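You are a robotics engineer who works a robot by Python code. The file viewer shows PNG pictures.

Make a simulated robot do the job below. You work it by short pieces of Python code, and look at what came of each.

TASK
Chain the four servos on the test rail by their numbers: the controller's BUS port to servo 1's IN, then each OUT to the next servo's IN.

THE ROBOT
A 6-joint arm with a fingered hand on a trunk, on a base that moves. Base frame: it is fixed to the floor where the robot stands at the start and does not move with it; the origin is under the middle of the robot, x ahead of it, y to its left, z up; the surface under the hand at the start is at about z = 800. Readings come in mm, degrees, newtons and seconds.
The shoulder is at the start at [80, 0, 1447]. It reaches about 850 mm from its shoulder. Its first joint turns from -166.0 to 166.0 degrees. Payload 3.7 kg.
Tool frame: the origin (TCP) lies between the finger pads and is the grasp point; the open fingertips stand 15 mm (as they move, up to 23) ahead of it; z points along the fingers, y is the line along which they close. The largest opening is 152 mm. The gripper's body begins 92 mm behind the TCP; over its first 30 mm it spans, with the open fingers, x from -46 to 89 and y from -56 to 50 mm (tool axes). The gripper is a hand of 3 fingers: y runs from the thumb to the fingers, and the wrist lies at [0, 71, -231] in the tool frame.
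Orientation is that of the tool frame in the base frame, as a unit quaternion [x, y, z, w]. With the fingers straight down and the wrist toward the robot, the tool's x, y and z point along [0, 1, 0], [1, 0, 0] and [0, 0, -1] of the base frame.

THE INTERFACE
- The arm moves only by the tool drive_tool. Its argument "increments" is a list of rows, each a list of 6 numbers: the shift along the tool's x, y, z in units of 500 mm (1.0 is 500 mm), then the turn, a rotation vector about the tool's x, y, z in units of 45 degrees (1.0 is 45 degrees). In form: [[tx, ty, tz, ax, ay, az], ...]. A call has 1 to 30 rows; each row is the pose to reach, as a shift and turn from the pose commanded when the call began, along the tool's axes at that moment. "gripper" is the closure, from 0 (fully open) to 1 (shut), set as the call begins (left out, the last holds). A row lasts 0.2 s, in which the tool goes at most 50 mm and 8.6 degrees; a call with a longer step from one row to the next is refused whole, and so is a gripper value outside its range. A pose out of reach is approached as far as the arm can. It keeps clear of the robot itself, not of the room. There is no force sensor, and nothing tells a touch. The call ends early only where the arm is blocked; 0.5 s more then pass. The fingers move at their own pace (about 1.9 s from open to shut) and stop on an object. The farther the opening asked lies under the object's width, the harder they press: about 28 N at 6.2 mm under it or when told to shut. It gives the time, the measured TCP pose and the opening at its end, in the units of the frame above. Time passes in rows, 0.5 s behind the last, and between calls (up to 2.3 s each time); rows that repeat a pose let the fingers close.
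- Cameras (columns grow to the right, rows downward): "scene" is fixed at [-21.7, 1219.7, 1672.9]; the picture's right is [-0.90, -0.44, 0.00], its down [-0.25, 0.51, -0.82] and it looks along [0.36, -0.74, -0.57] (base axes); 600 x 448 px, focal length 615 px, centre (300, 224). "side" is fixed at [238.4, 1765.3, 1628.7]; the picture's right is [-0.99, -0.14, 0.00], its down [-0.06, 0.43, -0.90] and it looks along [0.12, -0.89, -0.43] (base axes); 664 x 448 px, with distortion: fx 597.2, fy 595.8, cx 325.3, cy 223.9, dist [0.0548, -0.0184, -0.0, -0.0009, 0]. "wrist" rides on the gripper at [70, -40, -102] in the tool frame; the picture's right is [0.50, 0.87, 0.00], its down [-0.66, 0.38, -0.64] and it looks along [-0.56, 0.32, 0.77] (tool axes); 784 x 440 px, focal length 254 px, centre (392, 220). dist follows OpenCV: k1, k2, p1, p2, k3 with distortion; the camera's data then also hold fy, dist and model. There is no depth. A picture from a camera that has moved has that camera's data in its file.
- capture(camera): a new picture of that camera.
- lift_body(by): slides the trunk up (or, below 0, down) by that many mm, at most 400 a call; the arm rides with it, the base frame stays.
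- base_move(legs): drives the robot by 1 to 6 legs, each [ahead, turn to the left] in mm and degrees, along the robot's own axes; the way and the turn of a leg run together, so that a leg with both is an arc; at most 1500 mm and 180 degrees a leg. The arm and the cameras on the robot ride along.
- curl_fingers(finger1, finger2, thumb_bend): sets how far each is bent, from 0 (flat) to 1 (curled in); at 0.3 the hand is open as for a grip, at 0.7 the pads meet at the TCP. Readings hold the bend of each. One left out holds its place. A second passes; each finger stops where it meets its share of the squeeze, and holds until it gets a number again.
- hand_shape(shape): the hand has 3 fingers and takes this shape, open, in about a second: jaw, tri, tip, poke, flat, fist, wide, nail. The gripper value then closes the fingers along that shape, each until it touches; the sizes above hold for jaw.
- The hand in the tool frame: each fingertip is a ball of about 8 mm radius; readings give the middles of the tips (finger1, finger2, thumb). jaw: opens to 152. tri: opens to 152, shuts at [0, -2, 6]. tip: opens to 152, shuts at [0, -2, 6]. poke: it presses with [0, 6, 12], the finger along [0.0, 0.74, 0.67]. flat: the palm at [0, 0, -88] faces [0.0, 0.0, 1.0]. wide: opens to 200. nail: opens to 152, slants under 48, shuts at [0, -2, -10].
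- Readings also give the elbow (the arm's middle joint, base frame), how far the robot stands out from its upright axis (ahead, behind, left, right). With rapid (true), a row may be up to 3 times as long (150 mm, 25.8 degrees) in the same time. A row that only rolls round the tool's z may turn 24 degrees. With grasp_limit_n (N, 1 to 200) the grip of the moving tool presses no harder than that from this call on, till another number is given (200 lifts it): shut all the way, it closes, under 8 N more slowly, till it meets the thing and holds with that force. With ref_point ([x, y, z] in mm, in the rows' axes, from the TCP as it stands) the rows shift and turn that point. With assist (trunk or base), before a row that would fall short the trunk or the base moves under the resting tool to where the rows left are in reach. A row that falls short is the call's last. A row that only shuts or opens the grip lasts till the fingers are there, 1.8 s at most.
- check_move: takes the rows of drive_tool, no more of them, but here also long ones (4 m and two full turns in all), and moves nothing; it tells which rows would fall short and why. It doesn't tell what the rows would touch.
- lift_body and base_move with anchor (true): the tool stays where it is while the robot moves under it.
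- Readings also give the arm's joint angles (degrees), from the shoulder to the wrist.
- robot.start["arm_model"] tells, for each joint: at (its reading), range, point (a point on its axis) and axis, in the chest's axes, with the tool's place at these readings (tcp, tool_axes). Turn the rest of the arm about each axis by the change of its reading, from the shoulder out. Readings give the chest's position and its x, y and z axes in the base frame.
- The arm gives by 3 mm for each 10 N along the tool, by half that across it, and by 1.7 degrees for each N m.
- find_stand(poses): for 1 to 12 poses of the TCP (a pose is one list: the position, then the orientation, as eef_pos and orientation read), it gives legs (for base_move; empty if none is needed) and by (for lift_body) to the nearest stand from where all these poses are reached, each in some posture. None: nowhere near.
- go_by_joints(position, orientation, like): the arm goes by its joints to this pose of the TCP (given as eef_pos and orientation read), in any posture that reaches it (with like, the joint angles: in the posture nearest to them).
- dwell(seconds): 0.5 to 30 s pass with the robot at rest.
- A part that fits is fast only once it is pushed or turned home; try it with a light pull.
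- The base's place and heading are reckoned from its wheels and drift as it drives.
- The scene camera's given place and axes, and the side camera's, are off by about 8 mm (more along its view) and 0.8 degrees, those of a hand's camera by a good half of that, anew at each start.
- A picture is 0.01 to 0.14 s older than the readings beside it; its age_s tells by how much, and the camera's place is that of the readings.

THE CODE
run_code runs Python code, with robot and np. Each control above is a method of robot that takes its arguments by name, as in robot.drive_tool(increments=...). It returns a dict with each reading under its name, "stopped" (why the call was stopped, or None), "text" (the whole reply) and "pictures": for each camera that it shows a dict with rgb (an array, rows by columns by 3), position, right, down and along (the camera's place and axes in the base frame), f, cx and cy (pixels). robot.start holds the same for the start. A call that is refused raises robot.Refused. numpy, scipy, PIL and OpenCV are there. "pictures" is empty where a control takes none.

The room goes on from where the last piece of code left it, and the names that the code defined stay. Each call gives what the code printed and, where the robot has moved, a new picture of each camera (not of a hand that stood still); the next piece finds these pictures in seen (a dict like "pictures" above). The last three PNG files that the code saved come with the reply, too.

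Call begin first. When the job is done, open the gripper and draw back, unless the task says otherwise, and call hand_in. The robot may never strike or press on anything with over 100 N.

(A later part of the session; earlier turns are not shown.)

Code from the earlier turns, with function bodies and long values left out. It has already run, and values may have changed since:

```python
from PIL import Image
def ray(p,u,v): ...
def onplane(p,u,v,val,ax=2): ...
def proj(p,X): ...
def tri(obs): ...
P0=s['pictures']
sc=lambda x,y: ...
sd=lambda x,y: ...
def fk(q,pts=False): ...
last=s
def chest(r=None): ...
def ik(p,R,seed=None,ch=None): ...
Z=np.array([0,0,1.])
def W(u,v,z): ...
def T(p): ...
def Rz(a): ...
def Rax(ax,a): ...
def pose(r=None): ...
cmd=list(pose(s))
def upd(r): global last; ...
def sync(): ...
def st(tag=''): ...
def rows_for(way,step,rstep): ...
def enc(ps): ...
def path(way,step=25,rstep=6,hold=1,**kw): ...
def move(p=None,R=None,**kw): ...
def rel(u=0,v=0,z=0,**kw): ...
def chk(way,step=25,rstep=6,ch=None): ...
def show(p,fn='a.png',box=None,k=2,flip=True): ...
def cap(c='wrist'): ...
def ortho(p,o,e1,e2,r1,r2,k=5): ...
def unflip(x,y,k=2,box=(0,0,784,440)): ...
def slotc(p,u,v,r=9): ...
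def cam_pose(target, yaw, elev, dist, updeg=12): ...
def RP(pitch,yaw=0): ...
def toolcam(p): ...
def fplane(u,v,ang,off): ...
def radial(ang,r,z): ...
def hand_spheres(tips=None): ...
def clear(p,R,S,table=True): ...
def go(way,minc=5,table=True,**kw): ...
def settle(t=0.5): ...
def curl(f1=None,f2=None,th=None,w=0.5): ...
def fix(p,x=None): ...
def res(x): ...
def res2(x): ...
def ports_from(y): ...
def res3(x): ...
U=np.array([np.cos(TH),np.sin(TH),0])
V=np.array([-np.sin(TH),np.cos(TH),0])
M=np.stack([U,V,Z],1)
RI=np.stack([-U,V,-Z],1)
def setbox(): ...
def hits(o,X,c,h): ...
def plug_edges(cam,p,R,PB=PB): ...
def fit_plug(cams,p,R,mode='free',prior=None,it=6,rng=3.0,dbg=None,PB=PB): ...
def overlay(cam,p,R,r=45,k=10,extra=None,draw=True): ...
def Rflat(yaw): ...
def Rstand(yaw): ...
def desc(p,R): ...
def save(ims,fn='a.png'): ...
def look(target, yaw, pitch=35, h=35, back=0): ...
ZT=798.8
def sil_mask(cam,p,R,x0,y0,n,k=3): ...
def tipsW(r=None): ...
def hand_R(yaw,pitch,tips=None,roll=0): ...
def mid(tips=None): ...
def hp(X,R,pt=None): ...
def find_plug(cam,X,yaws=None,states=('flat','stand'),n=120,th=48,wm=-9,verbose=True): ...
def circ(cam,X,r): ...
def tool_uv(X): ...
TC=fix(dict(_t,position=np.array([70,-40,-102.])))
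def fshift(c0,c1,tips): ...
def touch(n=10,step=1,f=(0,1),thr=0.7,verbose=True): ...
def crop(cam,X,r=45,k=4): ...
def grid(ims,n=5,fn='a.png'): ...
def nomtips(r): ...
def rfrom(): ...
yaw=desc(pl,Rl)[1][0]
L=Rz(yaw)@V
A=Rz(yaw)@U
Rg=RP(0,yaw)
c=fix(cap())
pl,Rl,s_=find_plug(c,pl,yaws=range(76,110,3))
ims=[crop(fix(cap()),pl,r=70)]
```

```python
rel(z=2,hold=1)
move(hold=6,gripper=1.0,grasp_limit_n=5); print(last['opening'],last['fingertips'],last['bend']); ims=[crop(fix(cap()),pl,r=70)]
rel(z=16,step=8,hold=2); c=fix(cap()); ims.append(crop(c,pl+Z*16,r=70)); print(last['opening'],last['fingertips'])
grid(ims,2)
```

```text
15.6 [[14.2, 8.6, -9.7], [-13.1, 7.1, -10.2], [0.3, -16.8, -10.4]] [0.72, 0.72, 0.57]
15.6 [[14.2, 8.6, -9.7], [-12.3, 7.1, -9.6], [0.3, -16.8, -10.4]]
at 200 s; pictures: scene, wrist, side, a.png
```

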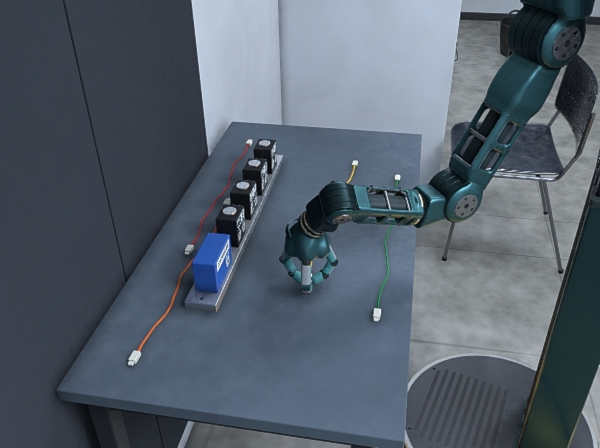

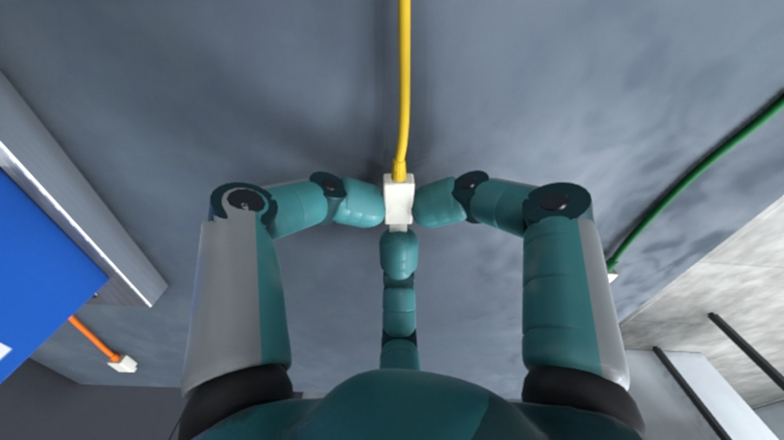

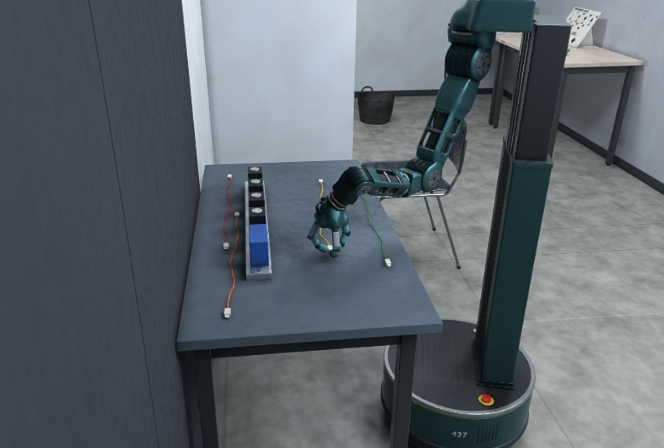

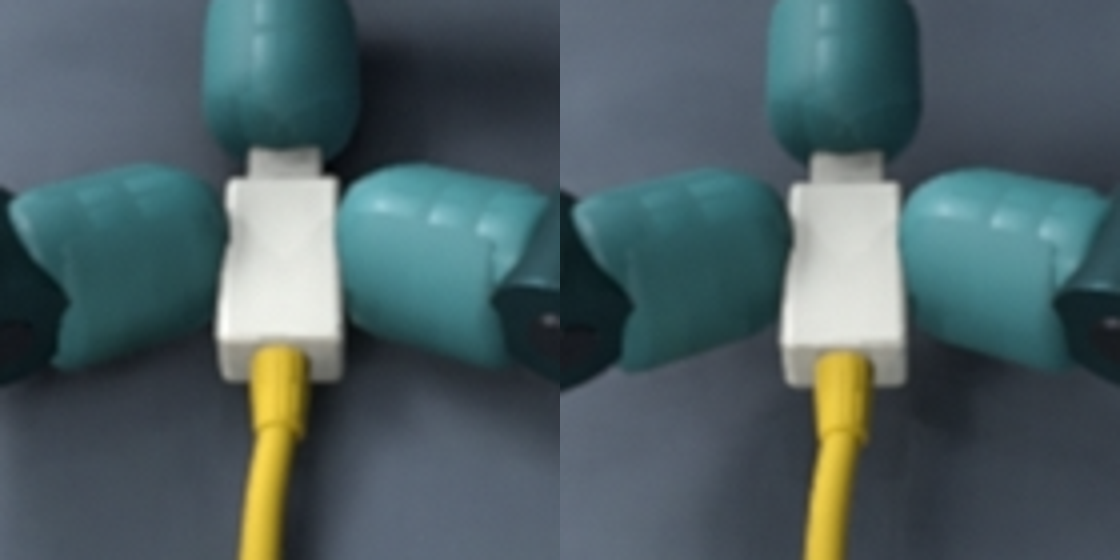

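```python
def camT(c):
    q=dict(c); 
    for k in ('position','right','down','along','f'): q[k]=TC[k]
    return q
def cpose(c):
    # tool pose implied by (fixed) camera data
    Rc=np.stack([c['right'],c['down'],c['along']],1); Rt=np.stack([TC['right'],TC['down'],TC['along']],1)
    R=Rc@Rt.T; return c['position']-R@TC['position'],R
a,B,info=fit_plug(c,pl+Z*16-A*2,Rl); print(desc(a,B),info)
p_,R_=cpose(c); hp_t,hR_t=R_.T@(a-p_),R_.T@B; print(hp_t,hR_t)
ims=[overlay(c,a,B,r=50,k=6)]
go([(cmd[0]+Z*90-A*20,cmd[1])],table=False); settle(); q1=cap('scene'); c=fix(cap())
a,B,info=fit_plug(camT(c),hp_t,hR_t); print(a,info); ims.append(overlay(camT(c),a,B,r=50,k=6))
P=cmd[0]+cmd[1]@hp_t
Rr=Rax(A,80)@cmd[1]
go([(P-Rr@hp_t,Rr)],table=False); settle(); c=fix(cap())
a,B,info=fit_plug(camT(c),hp_t,hR_t); print(a,info); ims.append(overlay(camT(c),a,B,r=50,k=6)); save(ims)
```

```text
(array([490.48, 160.83, 819.24]), array([95.62, -2.1 , -1.77])) {'n': 30, 'rms': 0.4, 'sd': array([0.26, 0.06, 0.36, 0.78, 0.56, 0.21])}
[10.41 -4.83 -4.61] [[-0.86  0.51 -0.02]
 [ 0.51  0.86  0.04]
 [ 0.03  0.03 -1.  ]]
[ 9.11 -3.91 -2.22] {'n': 32, 'rms': 0.45, 'sd': array([0.29, 0.06, 0.4 , 1.01, 0.68, 0.22])}
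Traceback (most recent call last):
  File "code35", line 17, in <module>
    go([(P-Rr@hp_t,Rr)],table=False); settle(); c=fix(cap())
    ~~^^^^^^^^^^^^^^^^^^^^^^^^^^^^^^
  File "code16", line 36, in go
    if worst>1: raise RuntimeError(f'unreachable {worst} {q}')
                ^^^^^^^^^^^^^^^^^^^^^^^^^^^^^^^^^^^^^^^^^^^^^^
RuntimeError: unreachable 82.66046570503755 [ -35.22   63.23    0.     13.51   -8.41 -106.04 -146.37]
at 202 s; pictures: scene, wrist, side
```

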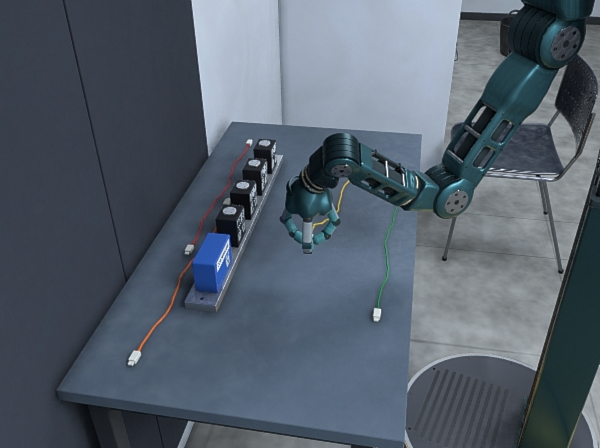

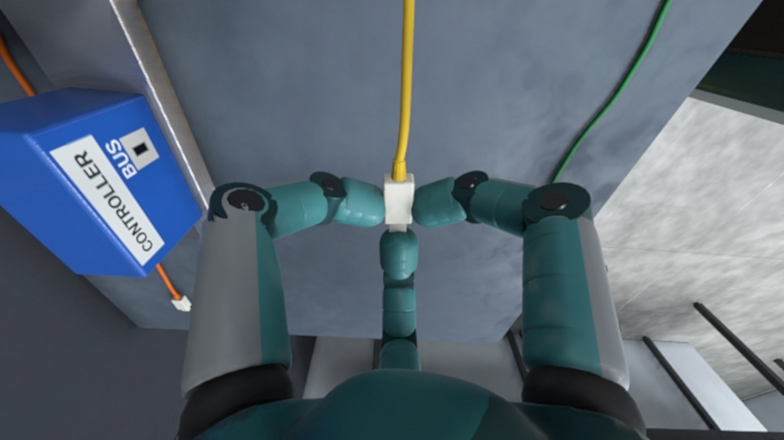

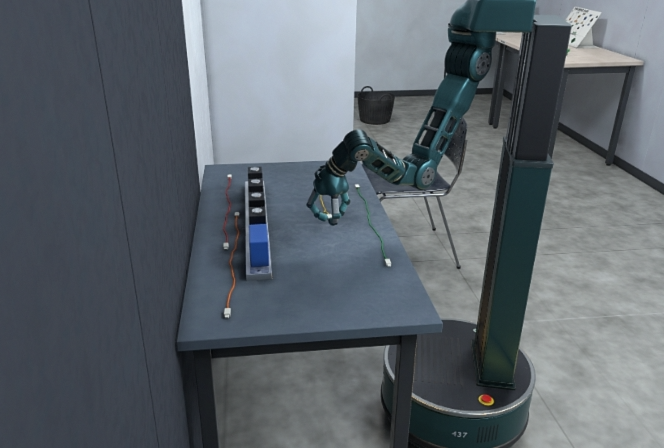

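```python
R00=cmd[1].copy(); P=cmd[0]+cmd[1]@hp_t
def zoom(q,box,k=4): return np.array(Image.fromarray(q['rgb']).crop(box).resize(((box[2]-box[0])*k,(box[3]-box[1])*k),Image.BICUBIC))
ims=[zoom(cap('scene'),(270,130,410,310)),zoom(cap('side'),(280,120,420,300))]
for ang in (-40,-80):
    Rr=Rax(A,ang)@R00
    go([(P+Z*20-Rr@hp_t,Rr)],minc=10); settle(); st(); print(last['elbow'])
c=fix(cap()); ims+=[zoom(cap('scene'),(270,130,410,310)),zoom(cap('side'),(280,120,420,300))]
grid(ims,4)
```

```text
t 204.7 T [495.47 149.89 926.7 ] err [ 2.28 -0.65 -0.04] rerr [-0.25 -0.21 -0.1 ] open 14.8 q [ -56.4    1.7    0.   117.6  -59.4  -67.7 -110.4] chest [0.1, 0.4, 1305.3]
[104.0, 37.0, 966.2]
 t 207.5 T [497.32 151.34 928.6 ] err [ 3.17  0.71 -1.22] rerr [-0.   -0.23 -0.16] open 15.1 q [ -61.6   -5.8    0.    91.5 -119.4  -66.4  -40.3] chest [0.0, 0.2, 1305.3]
[79.3, -1.5, 963.0]
at 208 s; pictures: scene, wrist, side
```

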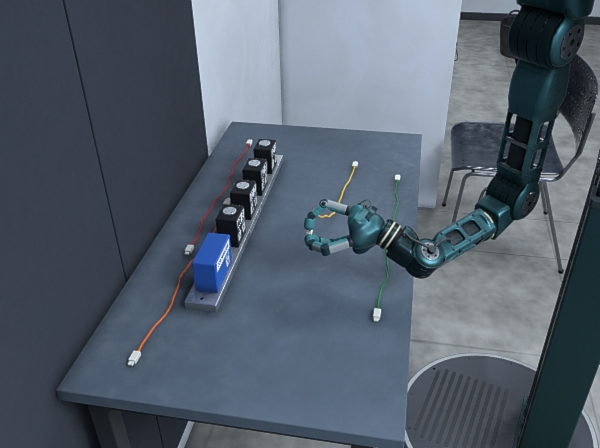

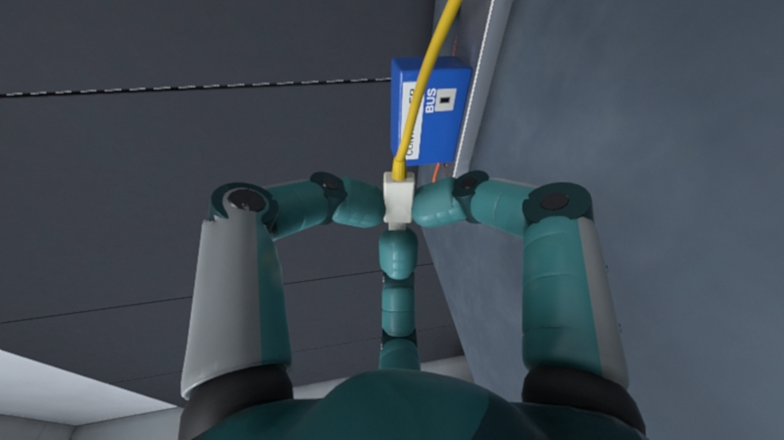

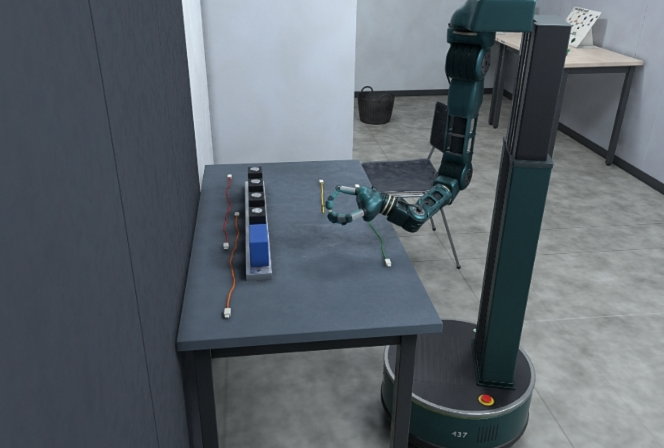

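```python
grid(ims,4)
show(c,'b.png')
```

```text
at 208 s; pictures: b.png
```

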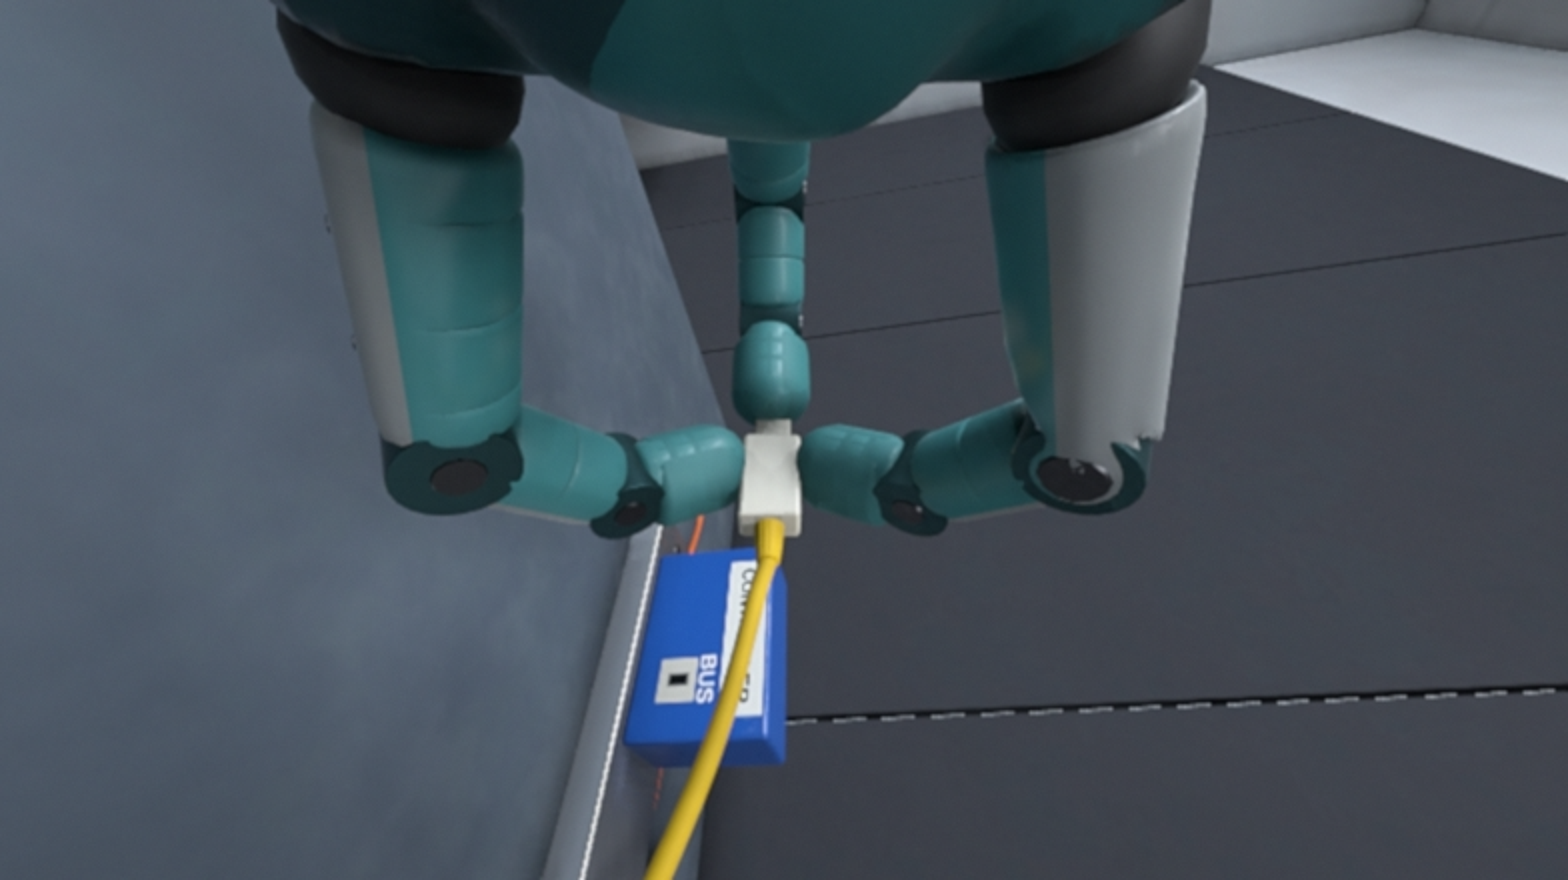

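```python
grid(ims,2,'c.png')
```

```text
at 208 s; pictures: c.png
```

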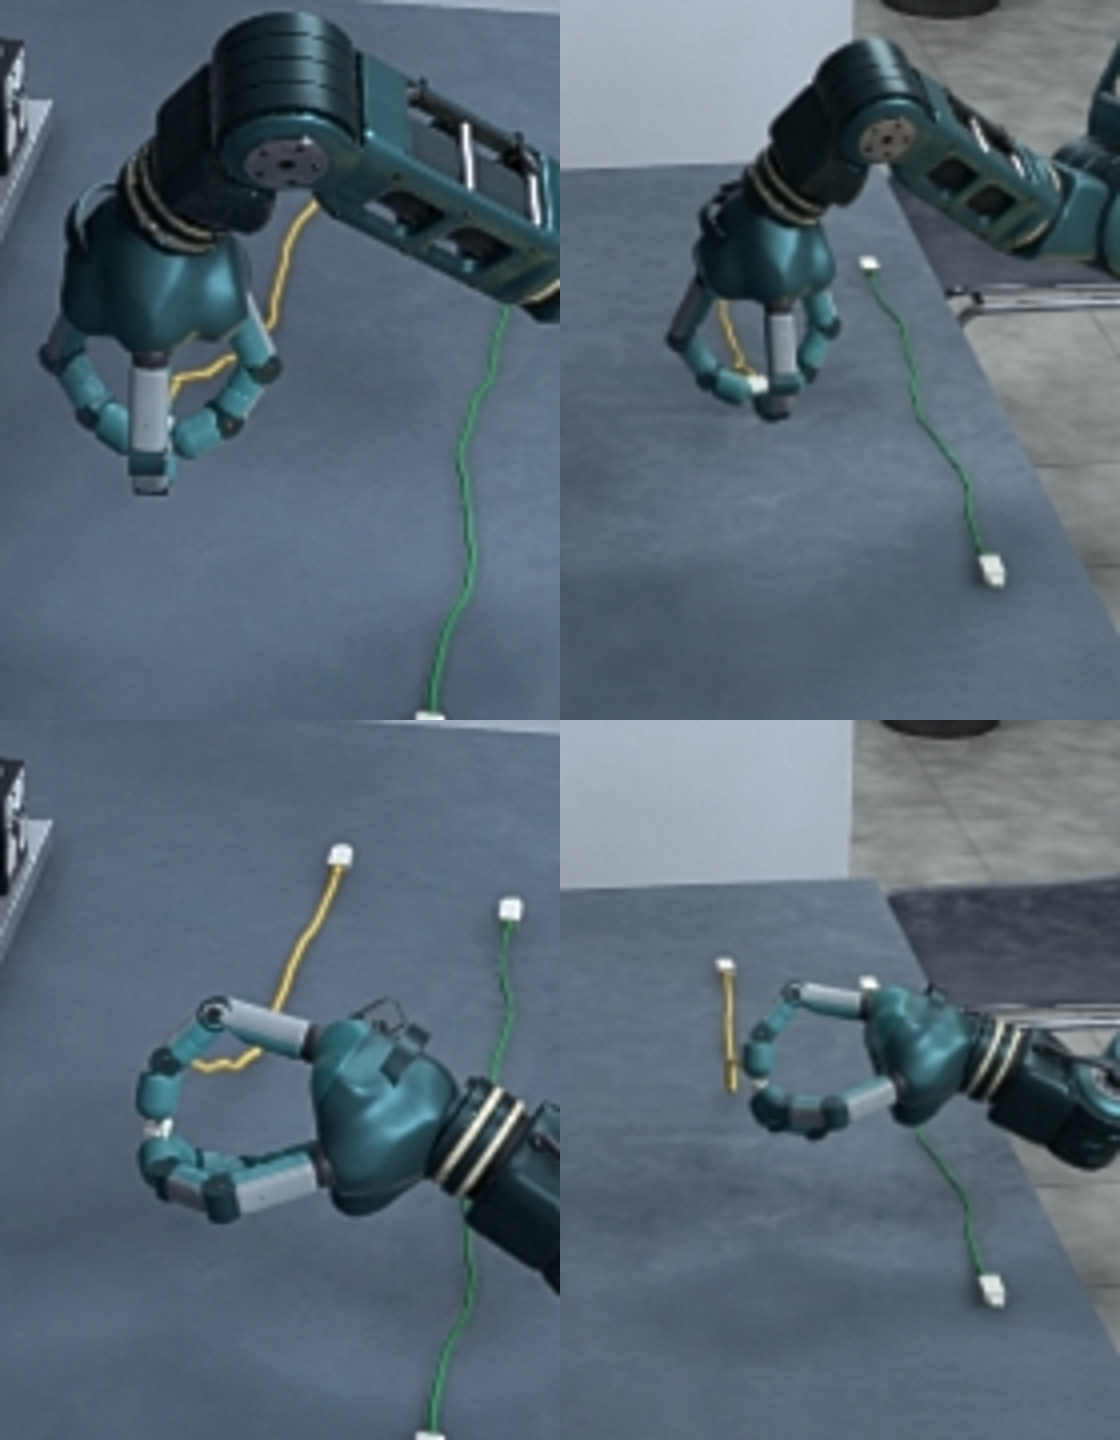

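```python
def avg(cn,n=4):
    qs=[cap(cn) for _ in range(n)]; q=dict(qs[0]); q['rgb']=np.mean([x['rgb'] for x in qs],0).astype(np.uint8); return q
q1,q2=avg('scene'),avg('side')
grid([zoom(P0['scene'],(335,150,375,200),12),zoom(q1,(335,150,375,200),12),zoom(P0['side'],(302,170,342,220),12),zoom(q2,(302,170,342,220),12)],4,'c.png')
```

```text
at 208 s; pictures: c.png
```

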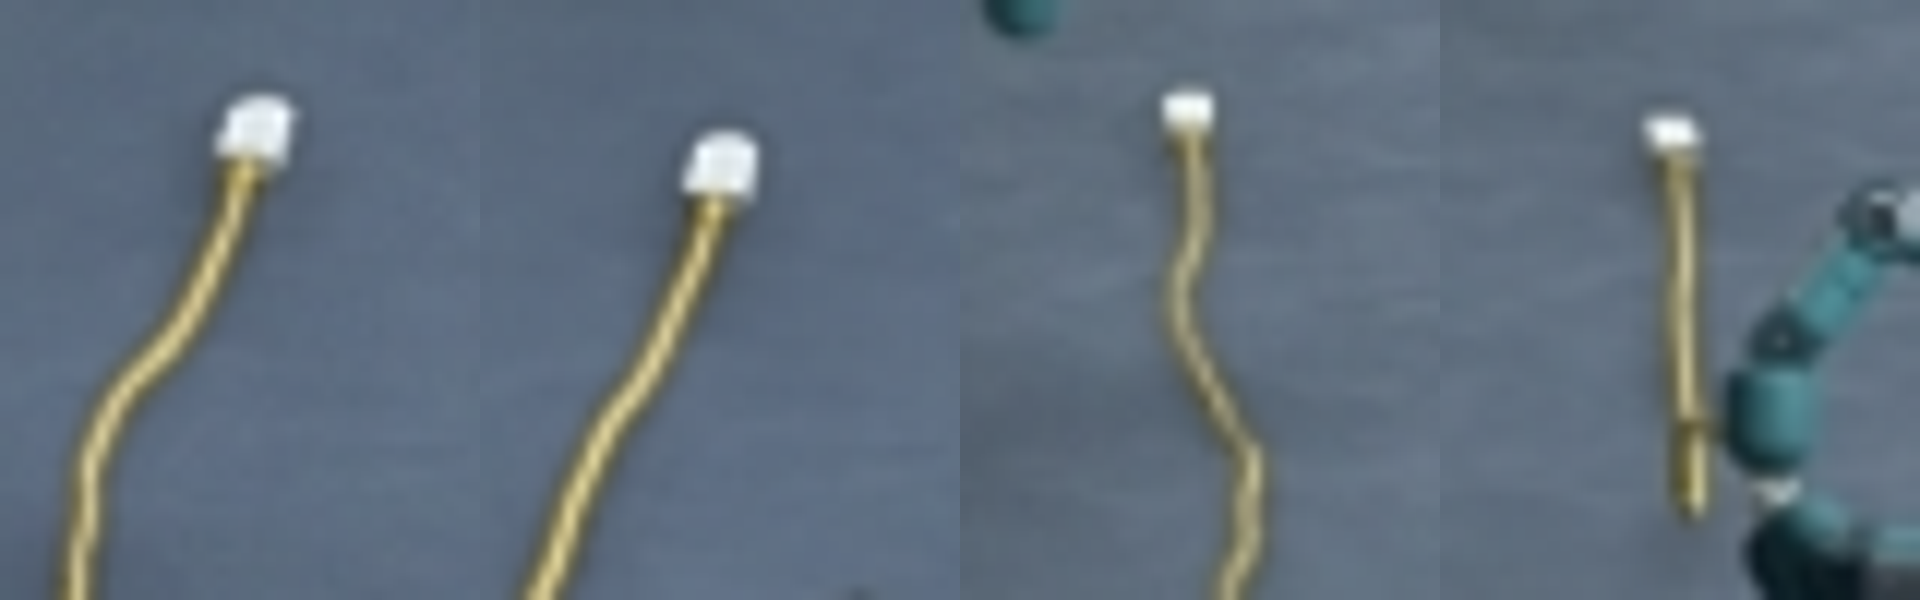

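```python
Rr=Rax(A,-40)@R00
go([(P+Z*20-Rr@hp_t,Rr),(P-R00@hp_t,R00),(W(490,150,825)-R00@hp_t,R00)],minc=5); settle()
ims=[crop(camT(cap()),hp_t,r=70)]
curl(None,0.0,None,w=1.0); ims.append(crop(camT(cap()),hp_t,r=70))
settle(3); ims.append(crop(camT(cap()),hp_t,r=70)); print(last['fingertips'])
grid(ims,3)
```

```text
bend [0.72, 0.63, 0.58] tips [[14.4, 8.3, -10.4], [-24.1, 14.0, -5.0], [0.3, -16.8, -10.4]]
[[14.4, 8.3, -10.4], [-24.1, 14.0, -5.0], [0.3, -16.8, -10.4]]
at 218 s; pictures: scene, wrist, side, a.png
```

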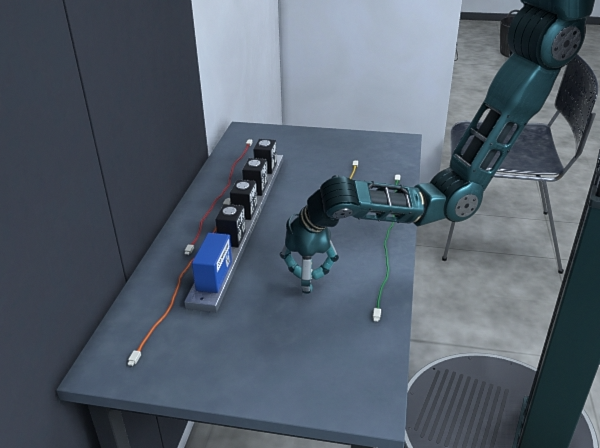

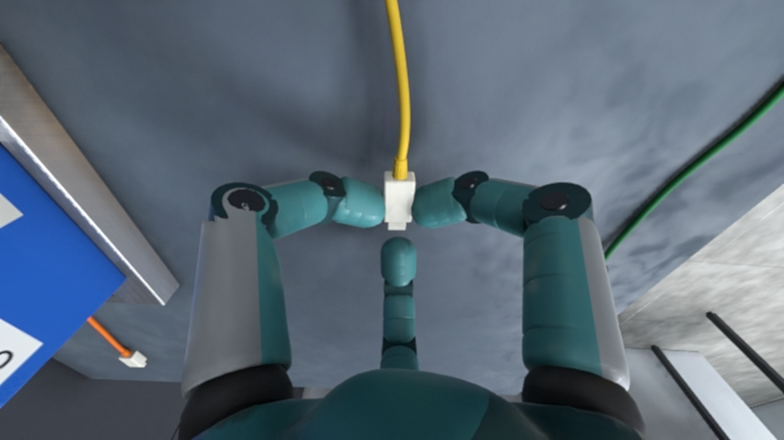

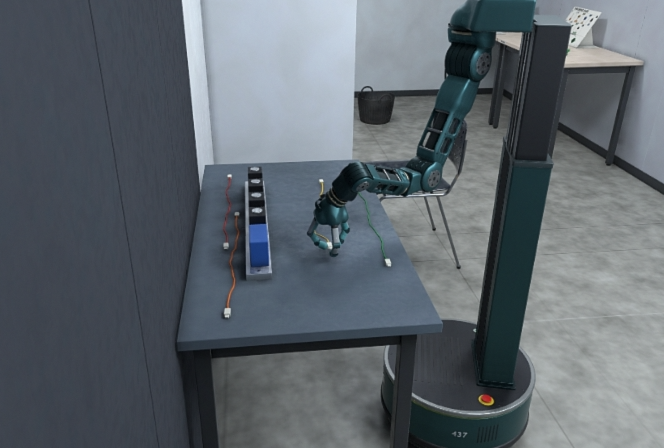

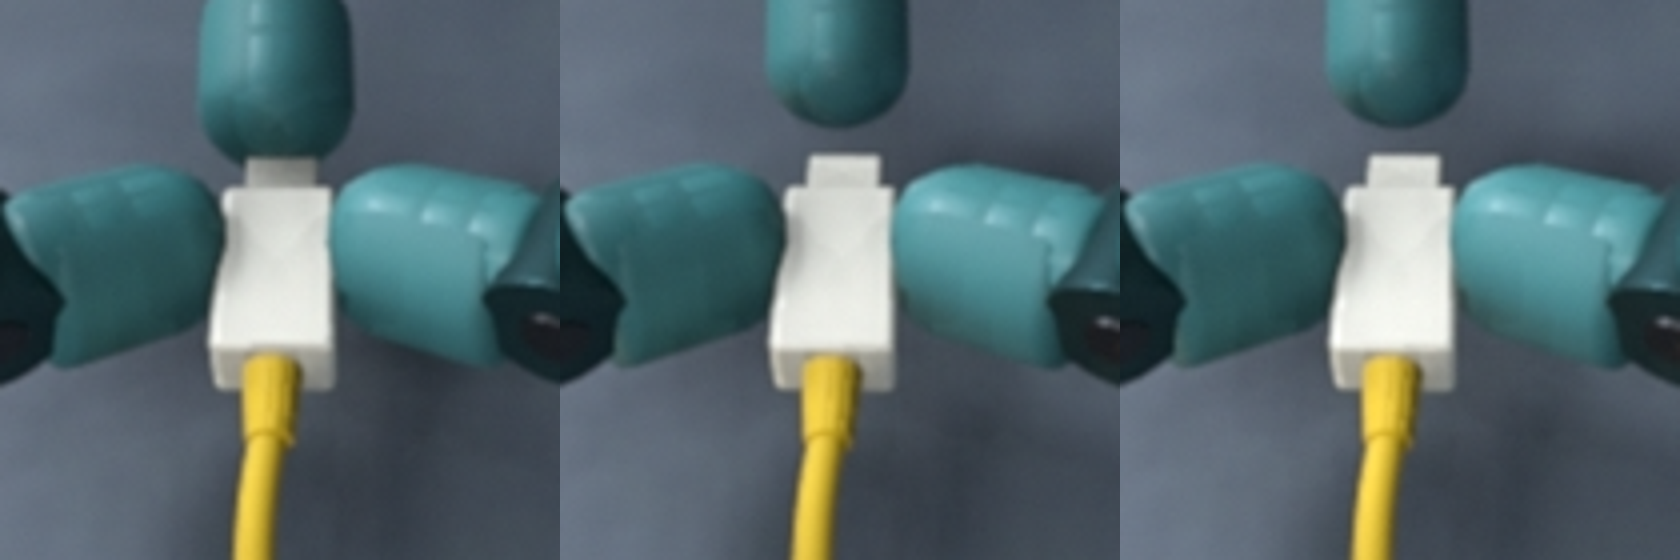

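```python
rel(z=10)
for i in range(3):
    curl(None,0.0,None,w=0.5)
print(last['text'])
ims=[crop(camT(cap()),hp_t,r=70)]; grid(ims,1)
```

```text
bend [0.72, 0.53, 0.58] tips [[14.4, 8.3, -10.4], [-37.4, 21.3, -0.8], [0.3, -16.8, -10.4]]
bend [0.72, 0.45, 0.58] tips [[14.4, 8.3, -10.4], [-49.3, 27.6, 0.1], [0.3, -16.8, -10.4]]
bend [0.72, 0.39, 0.57] tips [[14.4, 8.3, -10.4], [-58.8, 34.1, -0.3], [0.3, -16.8, -10.4]]
time_s: 223.3
eef_pos: [430.2, 288.9, 830.0]
orientation: [-0.649, 0.761, 0.0, 0.003]
opening: 13.2
shape: fingers
bend: [0.72, 0.39, 0.57]
fingertips: [[14.4, 8.3, -10.4], [-58.8, 34.1, -0.3], [0.3, -16.8, -10.4]]
joint angles: [-46.9, 20.5, 0.0, 90.7, -32.2, -86.3, -129.0]
elbow: [183.6, 110.9, 1000.2]
trunk travel left (down, up): [-668.0, 172.0]
robot x, y, heading: [1.0, 0.7, 0.0]
stands out: [504.0, 268.0, 377.0, 304.0]
chest position: [0.0, 0.3, 1305.3]
chest axes: [[1.0, 0.0, 0.0], [0.0, 1.0, -0.0001], [0.0, 0.0001, 1.0]]
at 223 s; pictures: scene, wrist, side, a.png
```

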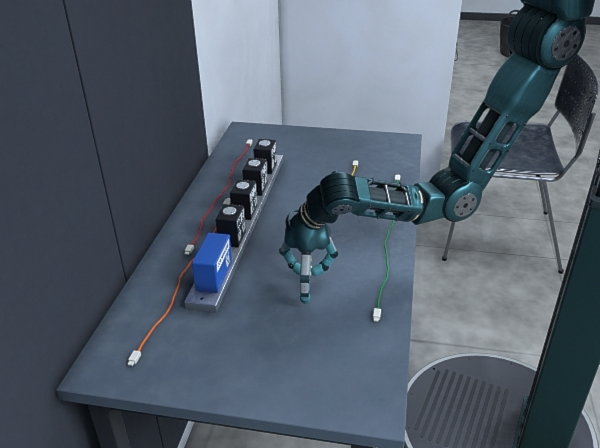

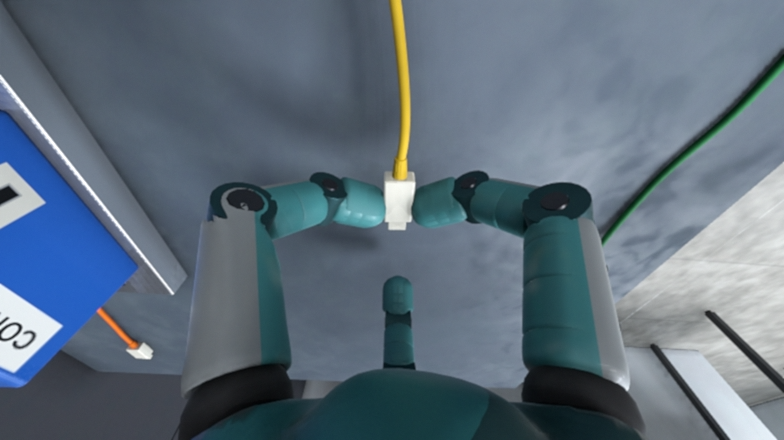

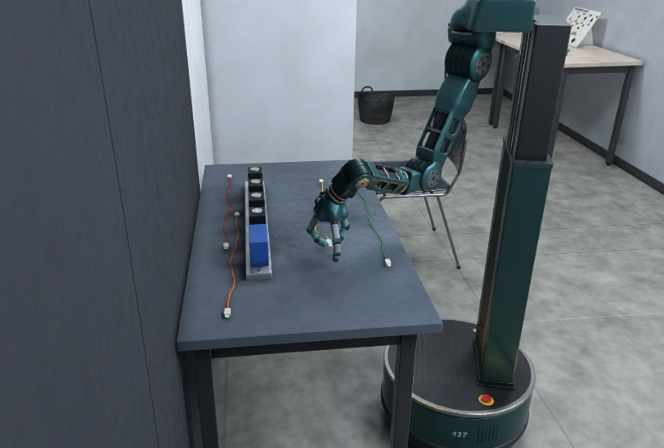

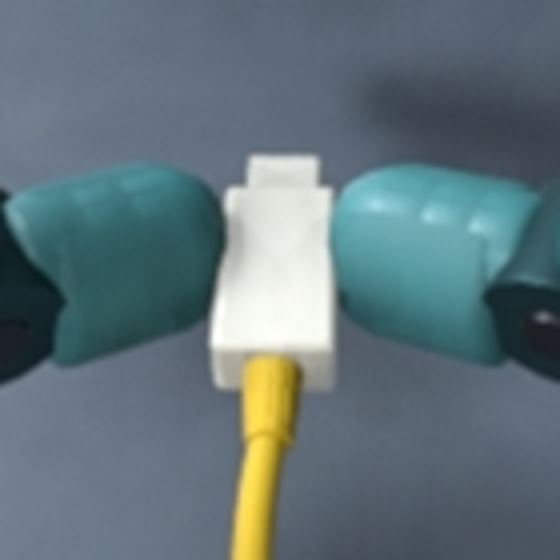

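```python
rel(z=4)
def grip(g,n=5,**kw): move(hold=n,gripper=g,**kw)
# bring finger2 up out of the way by pitching a little, then set down
Rq=Rax(L,-8)@cmd[1]; Pq=W(490,150,ZT+8)
go([(cmd[0]+cmd[1]@hp_t-Rq@hp_t,Rq),(Pq-Rq@hp_t,Rq)],table=False,step=8); print(tipsW()@M)
grip(0.78,5,grasp_limit_n=12); rel(z=35); grip(0.85,3); curl(None,0.0,None,w=0.8); curl(None,0.0,None,w=0.3)
c=fix(cap()); pl,Rl,s_=find_plug(c,W(490,150,805),yaws=range(76,110,3))
yaw=desc(pl,Rl)[1][0]; L=Rz(yaw)@V; A=Rz(yaw)@U
t2=np.array(last['fingertips'][1]); Rg=RP(-6,yaw)
go([hp(np.array([pl[0],pl[1],830]),Rg,t2)],table=False); settle(); print(tipsW()@M); st()
```

```text
[[477.91 151.65 812.31]
 [484.96 229.6  813.15]
 [506.61 153.99 812.27]]
bend [0.7, 0.41, 0.56] tips [[16.9, 9.7, -10.0], [-56.2, 32.1, -1.1], [-0.1, -19.4, -9.7]]
Traceback (most recent call last):
  File "code42", line 7, in <module>
    grip(0.78,5,grasp_limit_n=12); rel(z=35); grip(0.85,3); curl(None,0.0,None,w=0.8); curl(None,0.0,None,w=0.3)
                                                                                       ~~~~^^^^^^^^^^^^^^^^^^^^^
  File "code16", line 42, in curl
    if w: settle(w)
          ~~~~~~^^^
  File "code16", line 38, in settle
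    def settle(t=0.5): upd(robot.dwell(seconds=t))
                           ~~~~~~~~~~~^^^^^^^^^^^
Refused: 0.3 is not a number from 0.5 to 30
at 233 s; pictures: scene, wrist, side
```

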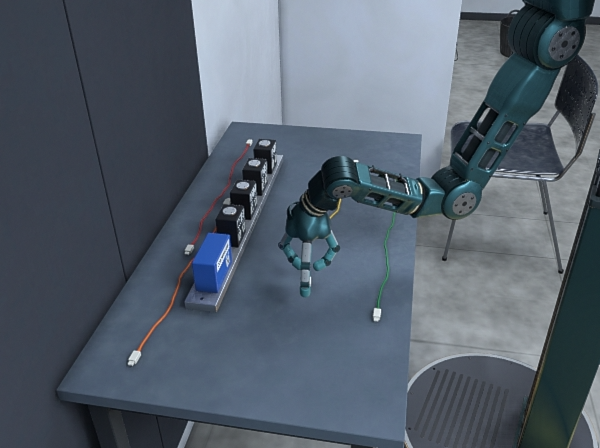

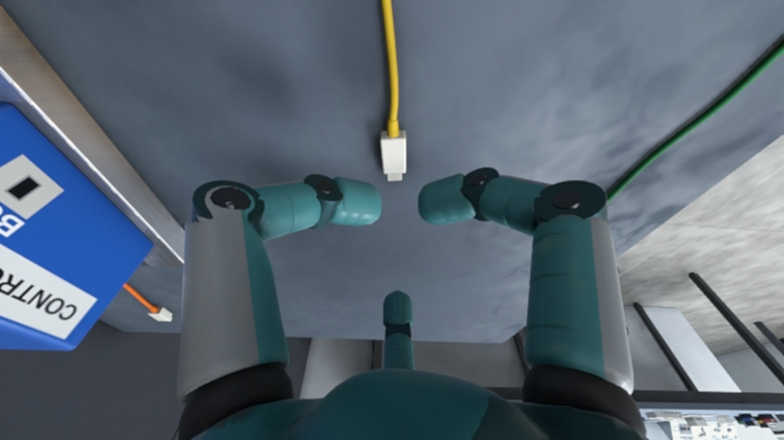

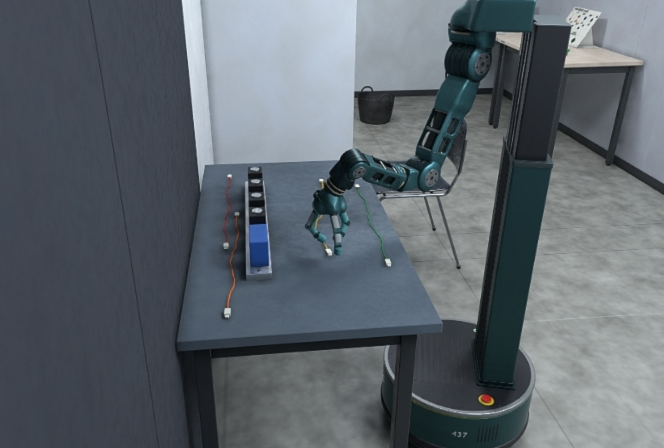

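```python
def lim(n): move(hold=0,grasp_limit_n=n)
lim(200); curl(None,0.0,None,w=0.5); curl(None,0.0,None,w=0.5)
c=fix(cap()); pl,Rl,s_=find_plug(c,W(490,150,805),yaws=range(76,110,3))
yaw=desc(pl,Rl)[1][0]; L=Rz(yaw)@V; A=Rz(yaw)@U
t2=np.array(last['fingertips'][1]); Rg=RP(-6,yaw)
go([hp(np.array([pl[0],pl[1],826])+L*6+A*2,Rg,t2)],table=False); settle(); print(tipsW()@M); st()
ims=[]
for i in range(8):
    rel(z=-1.5,hold=0); c=fix(cap()); ims.append(crop(c,pl+Z*5,r=30,k=6)); print(tipsW()[1]@M,last['fingertips'][1])
    if i>=5: break
grid(ims,3)
```

```text
bend [0.7, 0.01, 0.53] tips [[16.9, 9.7, -10.0], [-98.8, 56.9, -13.1], [0.5, -20.1, -9.6]]
bend [0.7, 0.01, 0.53] tips [[16.9, 9.7, -10.0], [-98.8, 56.9, -13.1], [0.5, -20.1, -9.6]]
flat [('flat', 0.87), ('stand', 0.69)] [494.43 150.18 803.8 ] [97.79  0.    0.  ] 33 0.21
[[487.83  27.75 836.06]
 [488.29 152.34 825.96]
 [521.63  31.54 835.8 ]]
 t 239.0 T [503.4   38.58 825.1 ] err [-0.25  0.94  0.21] rerr [-0.11 -0.12 -0.16] open 18.6 q [ -32.8   14.4    0.    97.6  -29.7  -79.9 -145.5] chest [0.0, 0.3, 1305.3]
[488.81 153.85 824.26] [-98.8, 56.9, -13.1]
[486.9  152.93 823.36] [-98.8, 56.9, -13.1]
[488.52 152.07 820.26] [-98.8, 56.9, -13.1]
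[488.88 152.59 819.56] [-98.8, 56.9, -13.1]
[489.76 152.03 818.36] [-98.8, 56.9, -13.1]
[491.43 153.79 816.31] [-100.8, 56.6, -13.1]
at 242 s; pictures: scene, wrist, side, a.png
```

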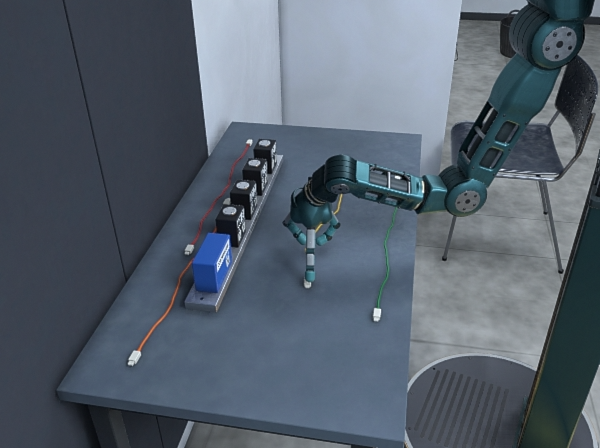

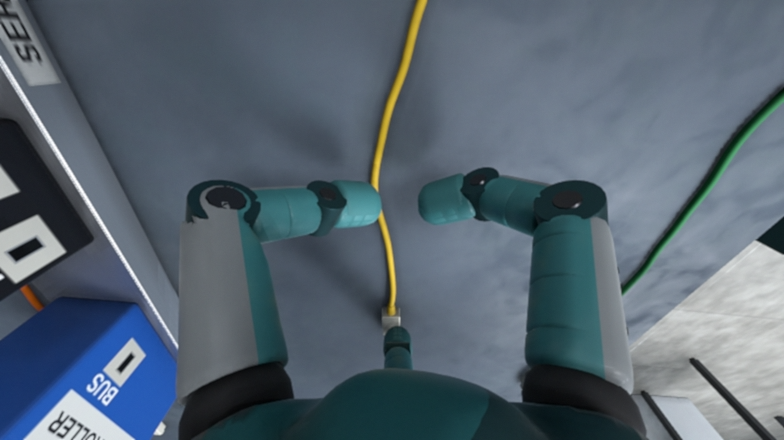

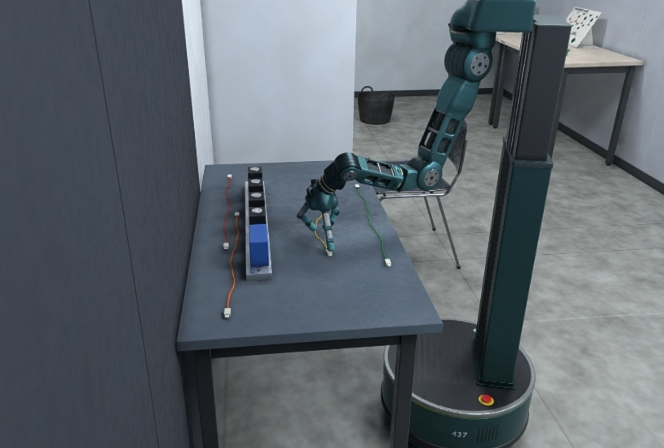

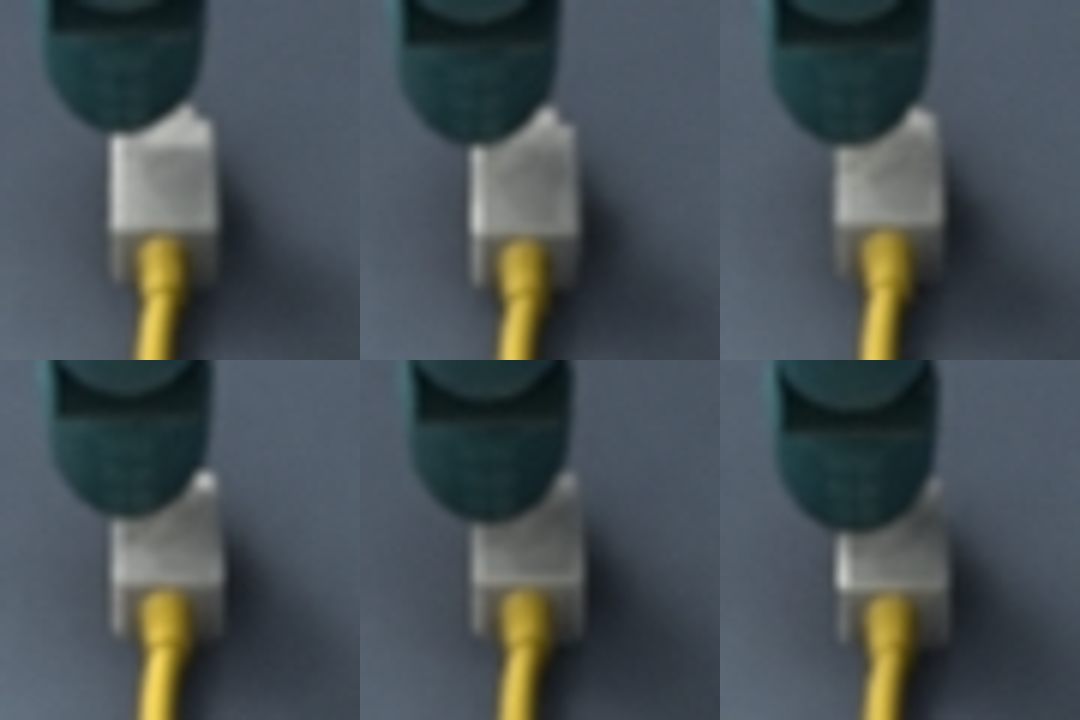

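```python
ims=[]
for dl,dz in [(0.5,-1.5),(2,0),(2,0),(2,0),(2,0),(2,-.3),(2,-.3),(2,-.3),(2,-.3),(2,-.3)]:
    move(cmd[0]+L*dl+Z*dz,hold=0); c=fix(cap()); ims.append(crop(c,pl+Z*5+L*6,r=30,k=6)); print(tipsW()[1]@M,last['fingertips'][1],round(last['eef_pos'][2]-cmd[0][2],1))
grid(ims)
```

```text
[490.17 154.86 816.33] [-100.8, 56.6, -13.1] 0.5
[486.71 152.78 816.21] [-99.4, 57.5, -13.4] -0.5
[485.28 153.13 815.74] [-101.5, 57.4, -14.3] -1.4
[483.28 146.54 810.96] [-95.2, 54.0, -8.5] -0.7
[480.64 148.69 812.58] [-96.8, 56.0, -10.5] -0.6
[478.67 147.58 813.48] [-96.8, 56.0, -10.5] 0.6
[476.23 147.01 812.98] [-96.8, 56.0, -10.5] 0.4
[473.96 146.71 809.98] [-96.8, 56.0, -10.5] -2.3
[473.15 149.01 811.38] [-96.8, 56.0, -10.5] -0.6
[471.62 147.98 811.68] [-96.8, 56.0, -10.5] 0.0
at 248 s; pictures: scene, wrist, side, a.png
```

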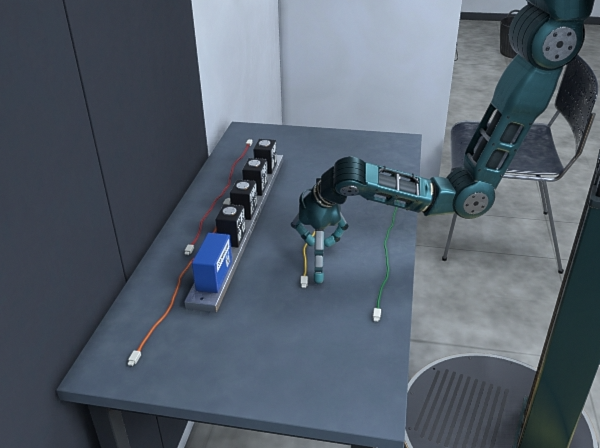

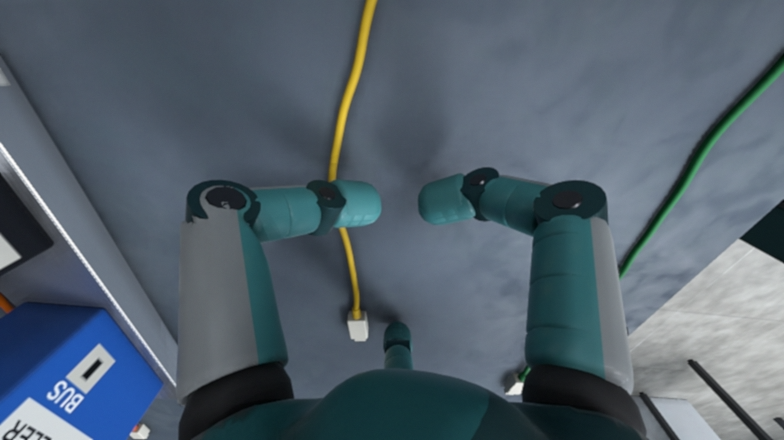

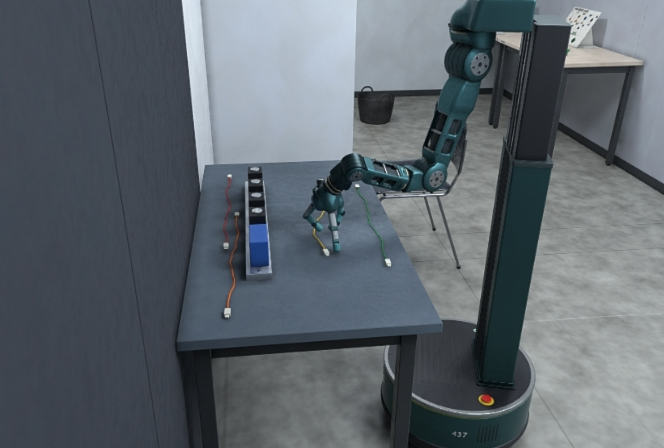

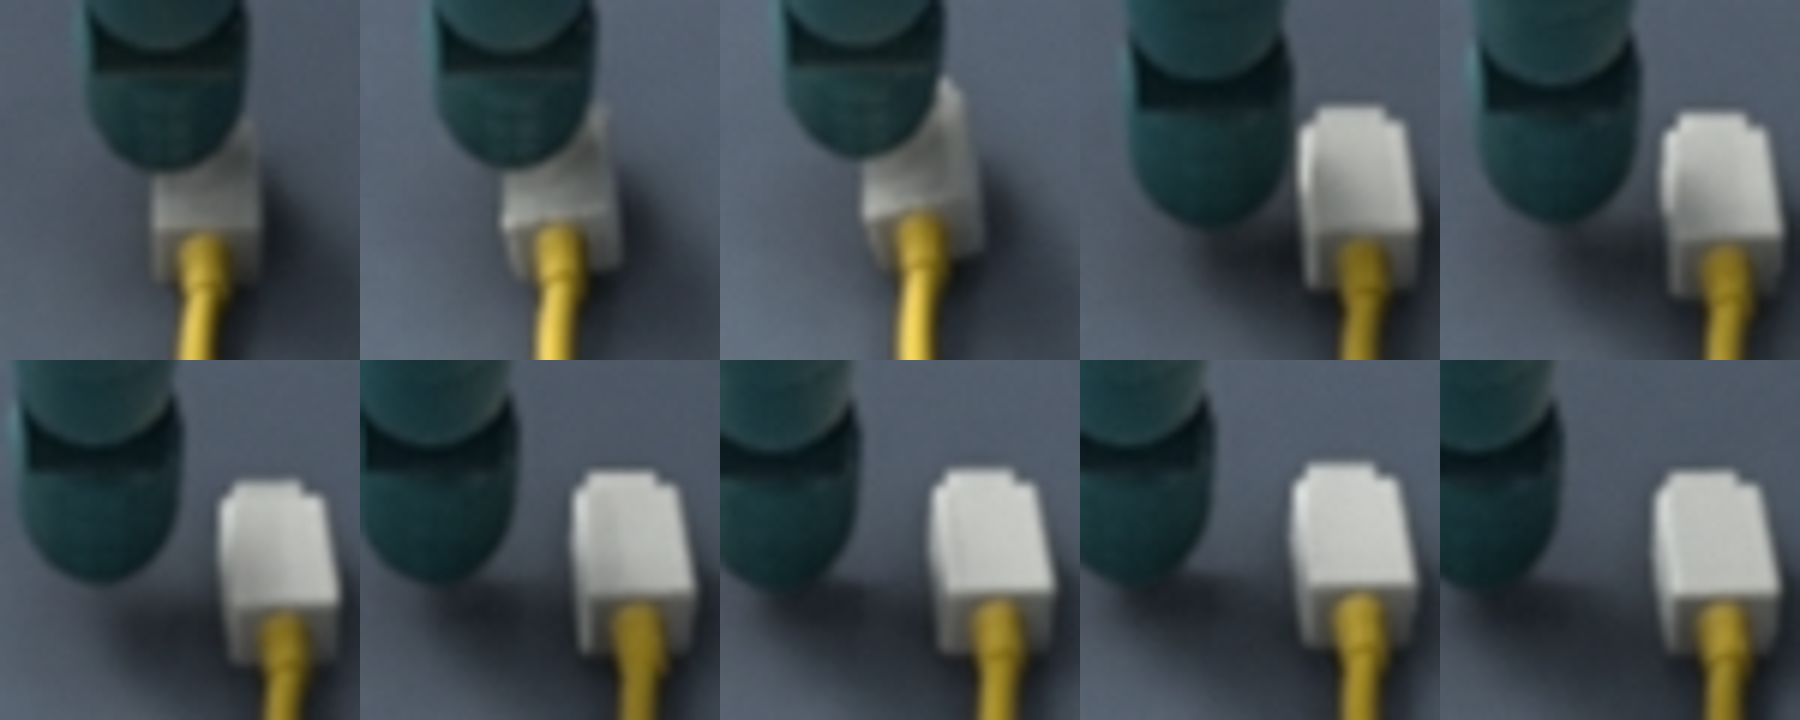

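```python
FANG={0:30,1:150,2:-90}
def finger_R(f,az,tilt):
    # finger f points outward along azimuth az (deg from U); hand leans so that this finger is lowest
    d=RI@radial(FANG[f],1,0); a0=np.degrees(np.arctan2(d@V,d@U))
    return Rax(Rz(az)@V,tilt)@Rz(az-a0)@RI
rel(z=35); curl(0.0,0.62,0.6,w=0.5); curl(0.0,None,None,w=0.5)
Rg=finger_R(0,yaw+90,20); t1=np.array(last['fingertips'][0]); D=Rz(yaw+90)@U
go([hp(np.array([pl[0],pl[1],845])+D*15,Rg,t1)],table=False); settle(); print(tipsW()@M); st()
c=fix(cap()); pl,Rl,s_=find_plug(c,pl-L*9,yaws=range(76,120,3),n=150)
save([overlay(c,pl,Rl,r=70,k=6,extra=[circ(c,tipsW()[0],8)])])
```

```text
bend [0.27, 0.62, 0.6] tips [[77.3, 43.8, -1.8], [-21.4, 12.0, 5.7], [0.6, -26.7, 5.1]]
bend [0.0, 0.62, 0.6] tips [[100.3, 56.3, -13.0], [-19.6, 12.2, 5.4], [0.6, -26.7, 5.1]]
[[478.81 149.51 841.87]
 [599.49 187.63 867.24]
 [606.99 144.46 868.34]]
 t 254.3 T [590.22 165.85 868.7 ] err [-0.65  1.07 -3.42] rerr [-0.22  0.12 -0.2 ] open 116.8 q [-46.3  29.5   0.   78.9 -47.6 -84.6 -96.2] chest [0.1, 0.6, 1305.3]
flat [('flat', 0.94), ('stand', 0.72)] [501.26 150.2  803.8 ] [99.79  0.    0.  ] 34 0.37
at 254 s; pictures: scene, wrist, side, a.png
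```

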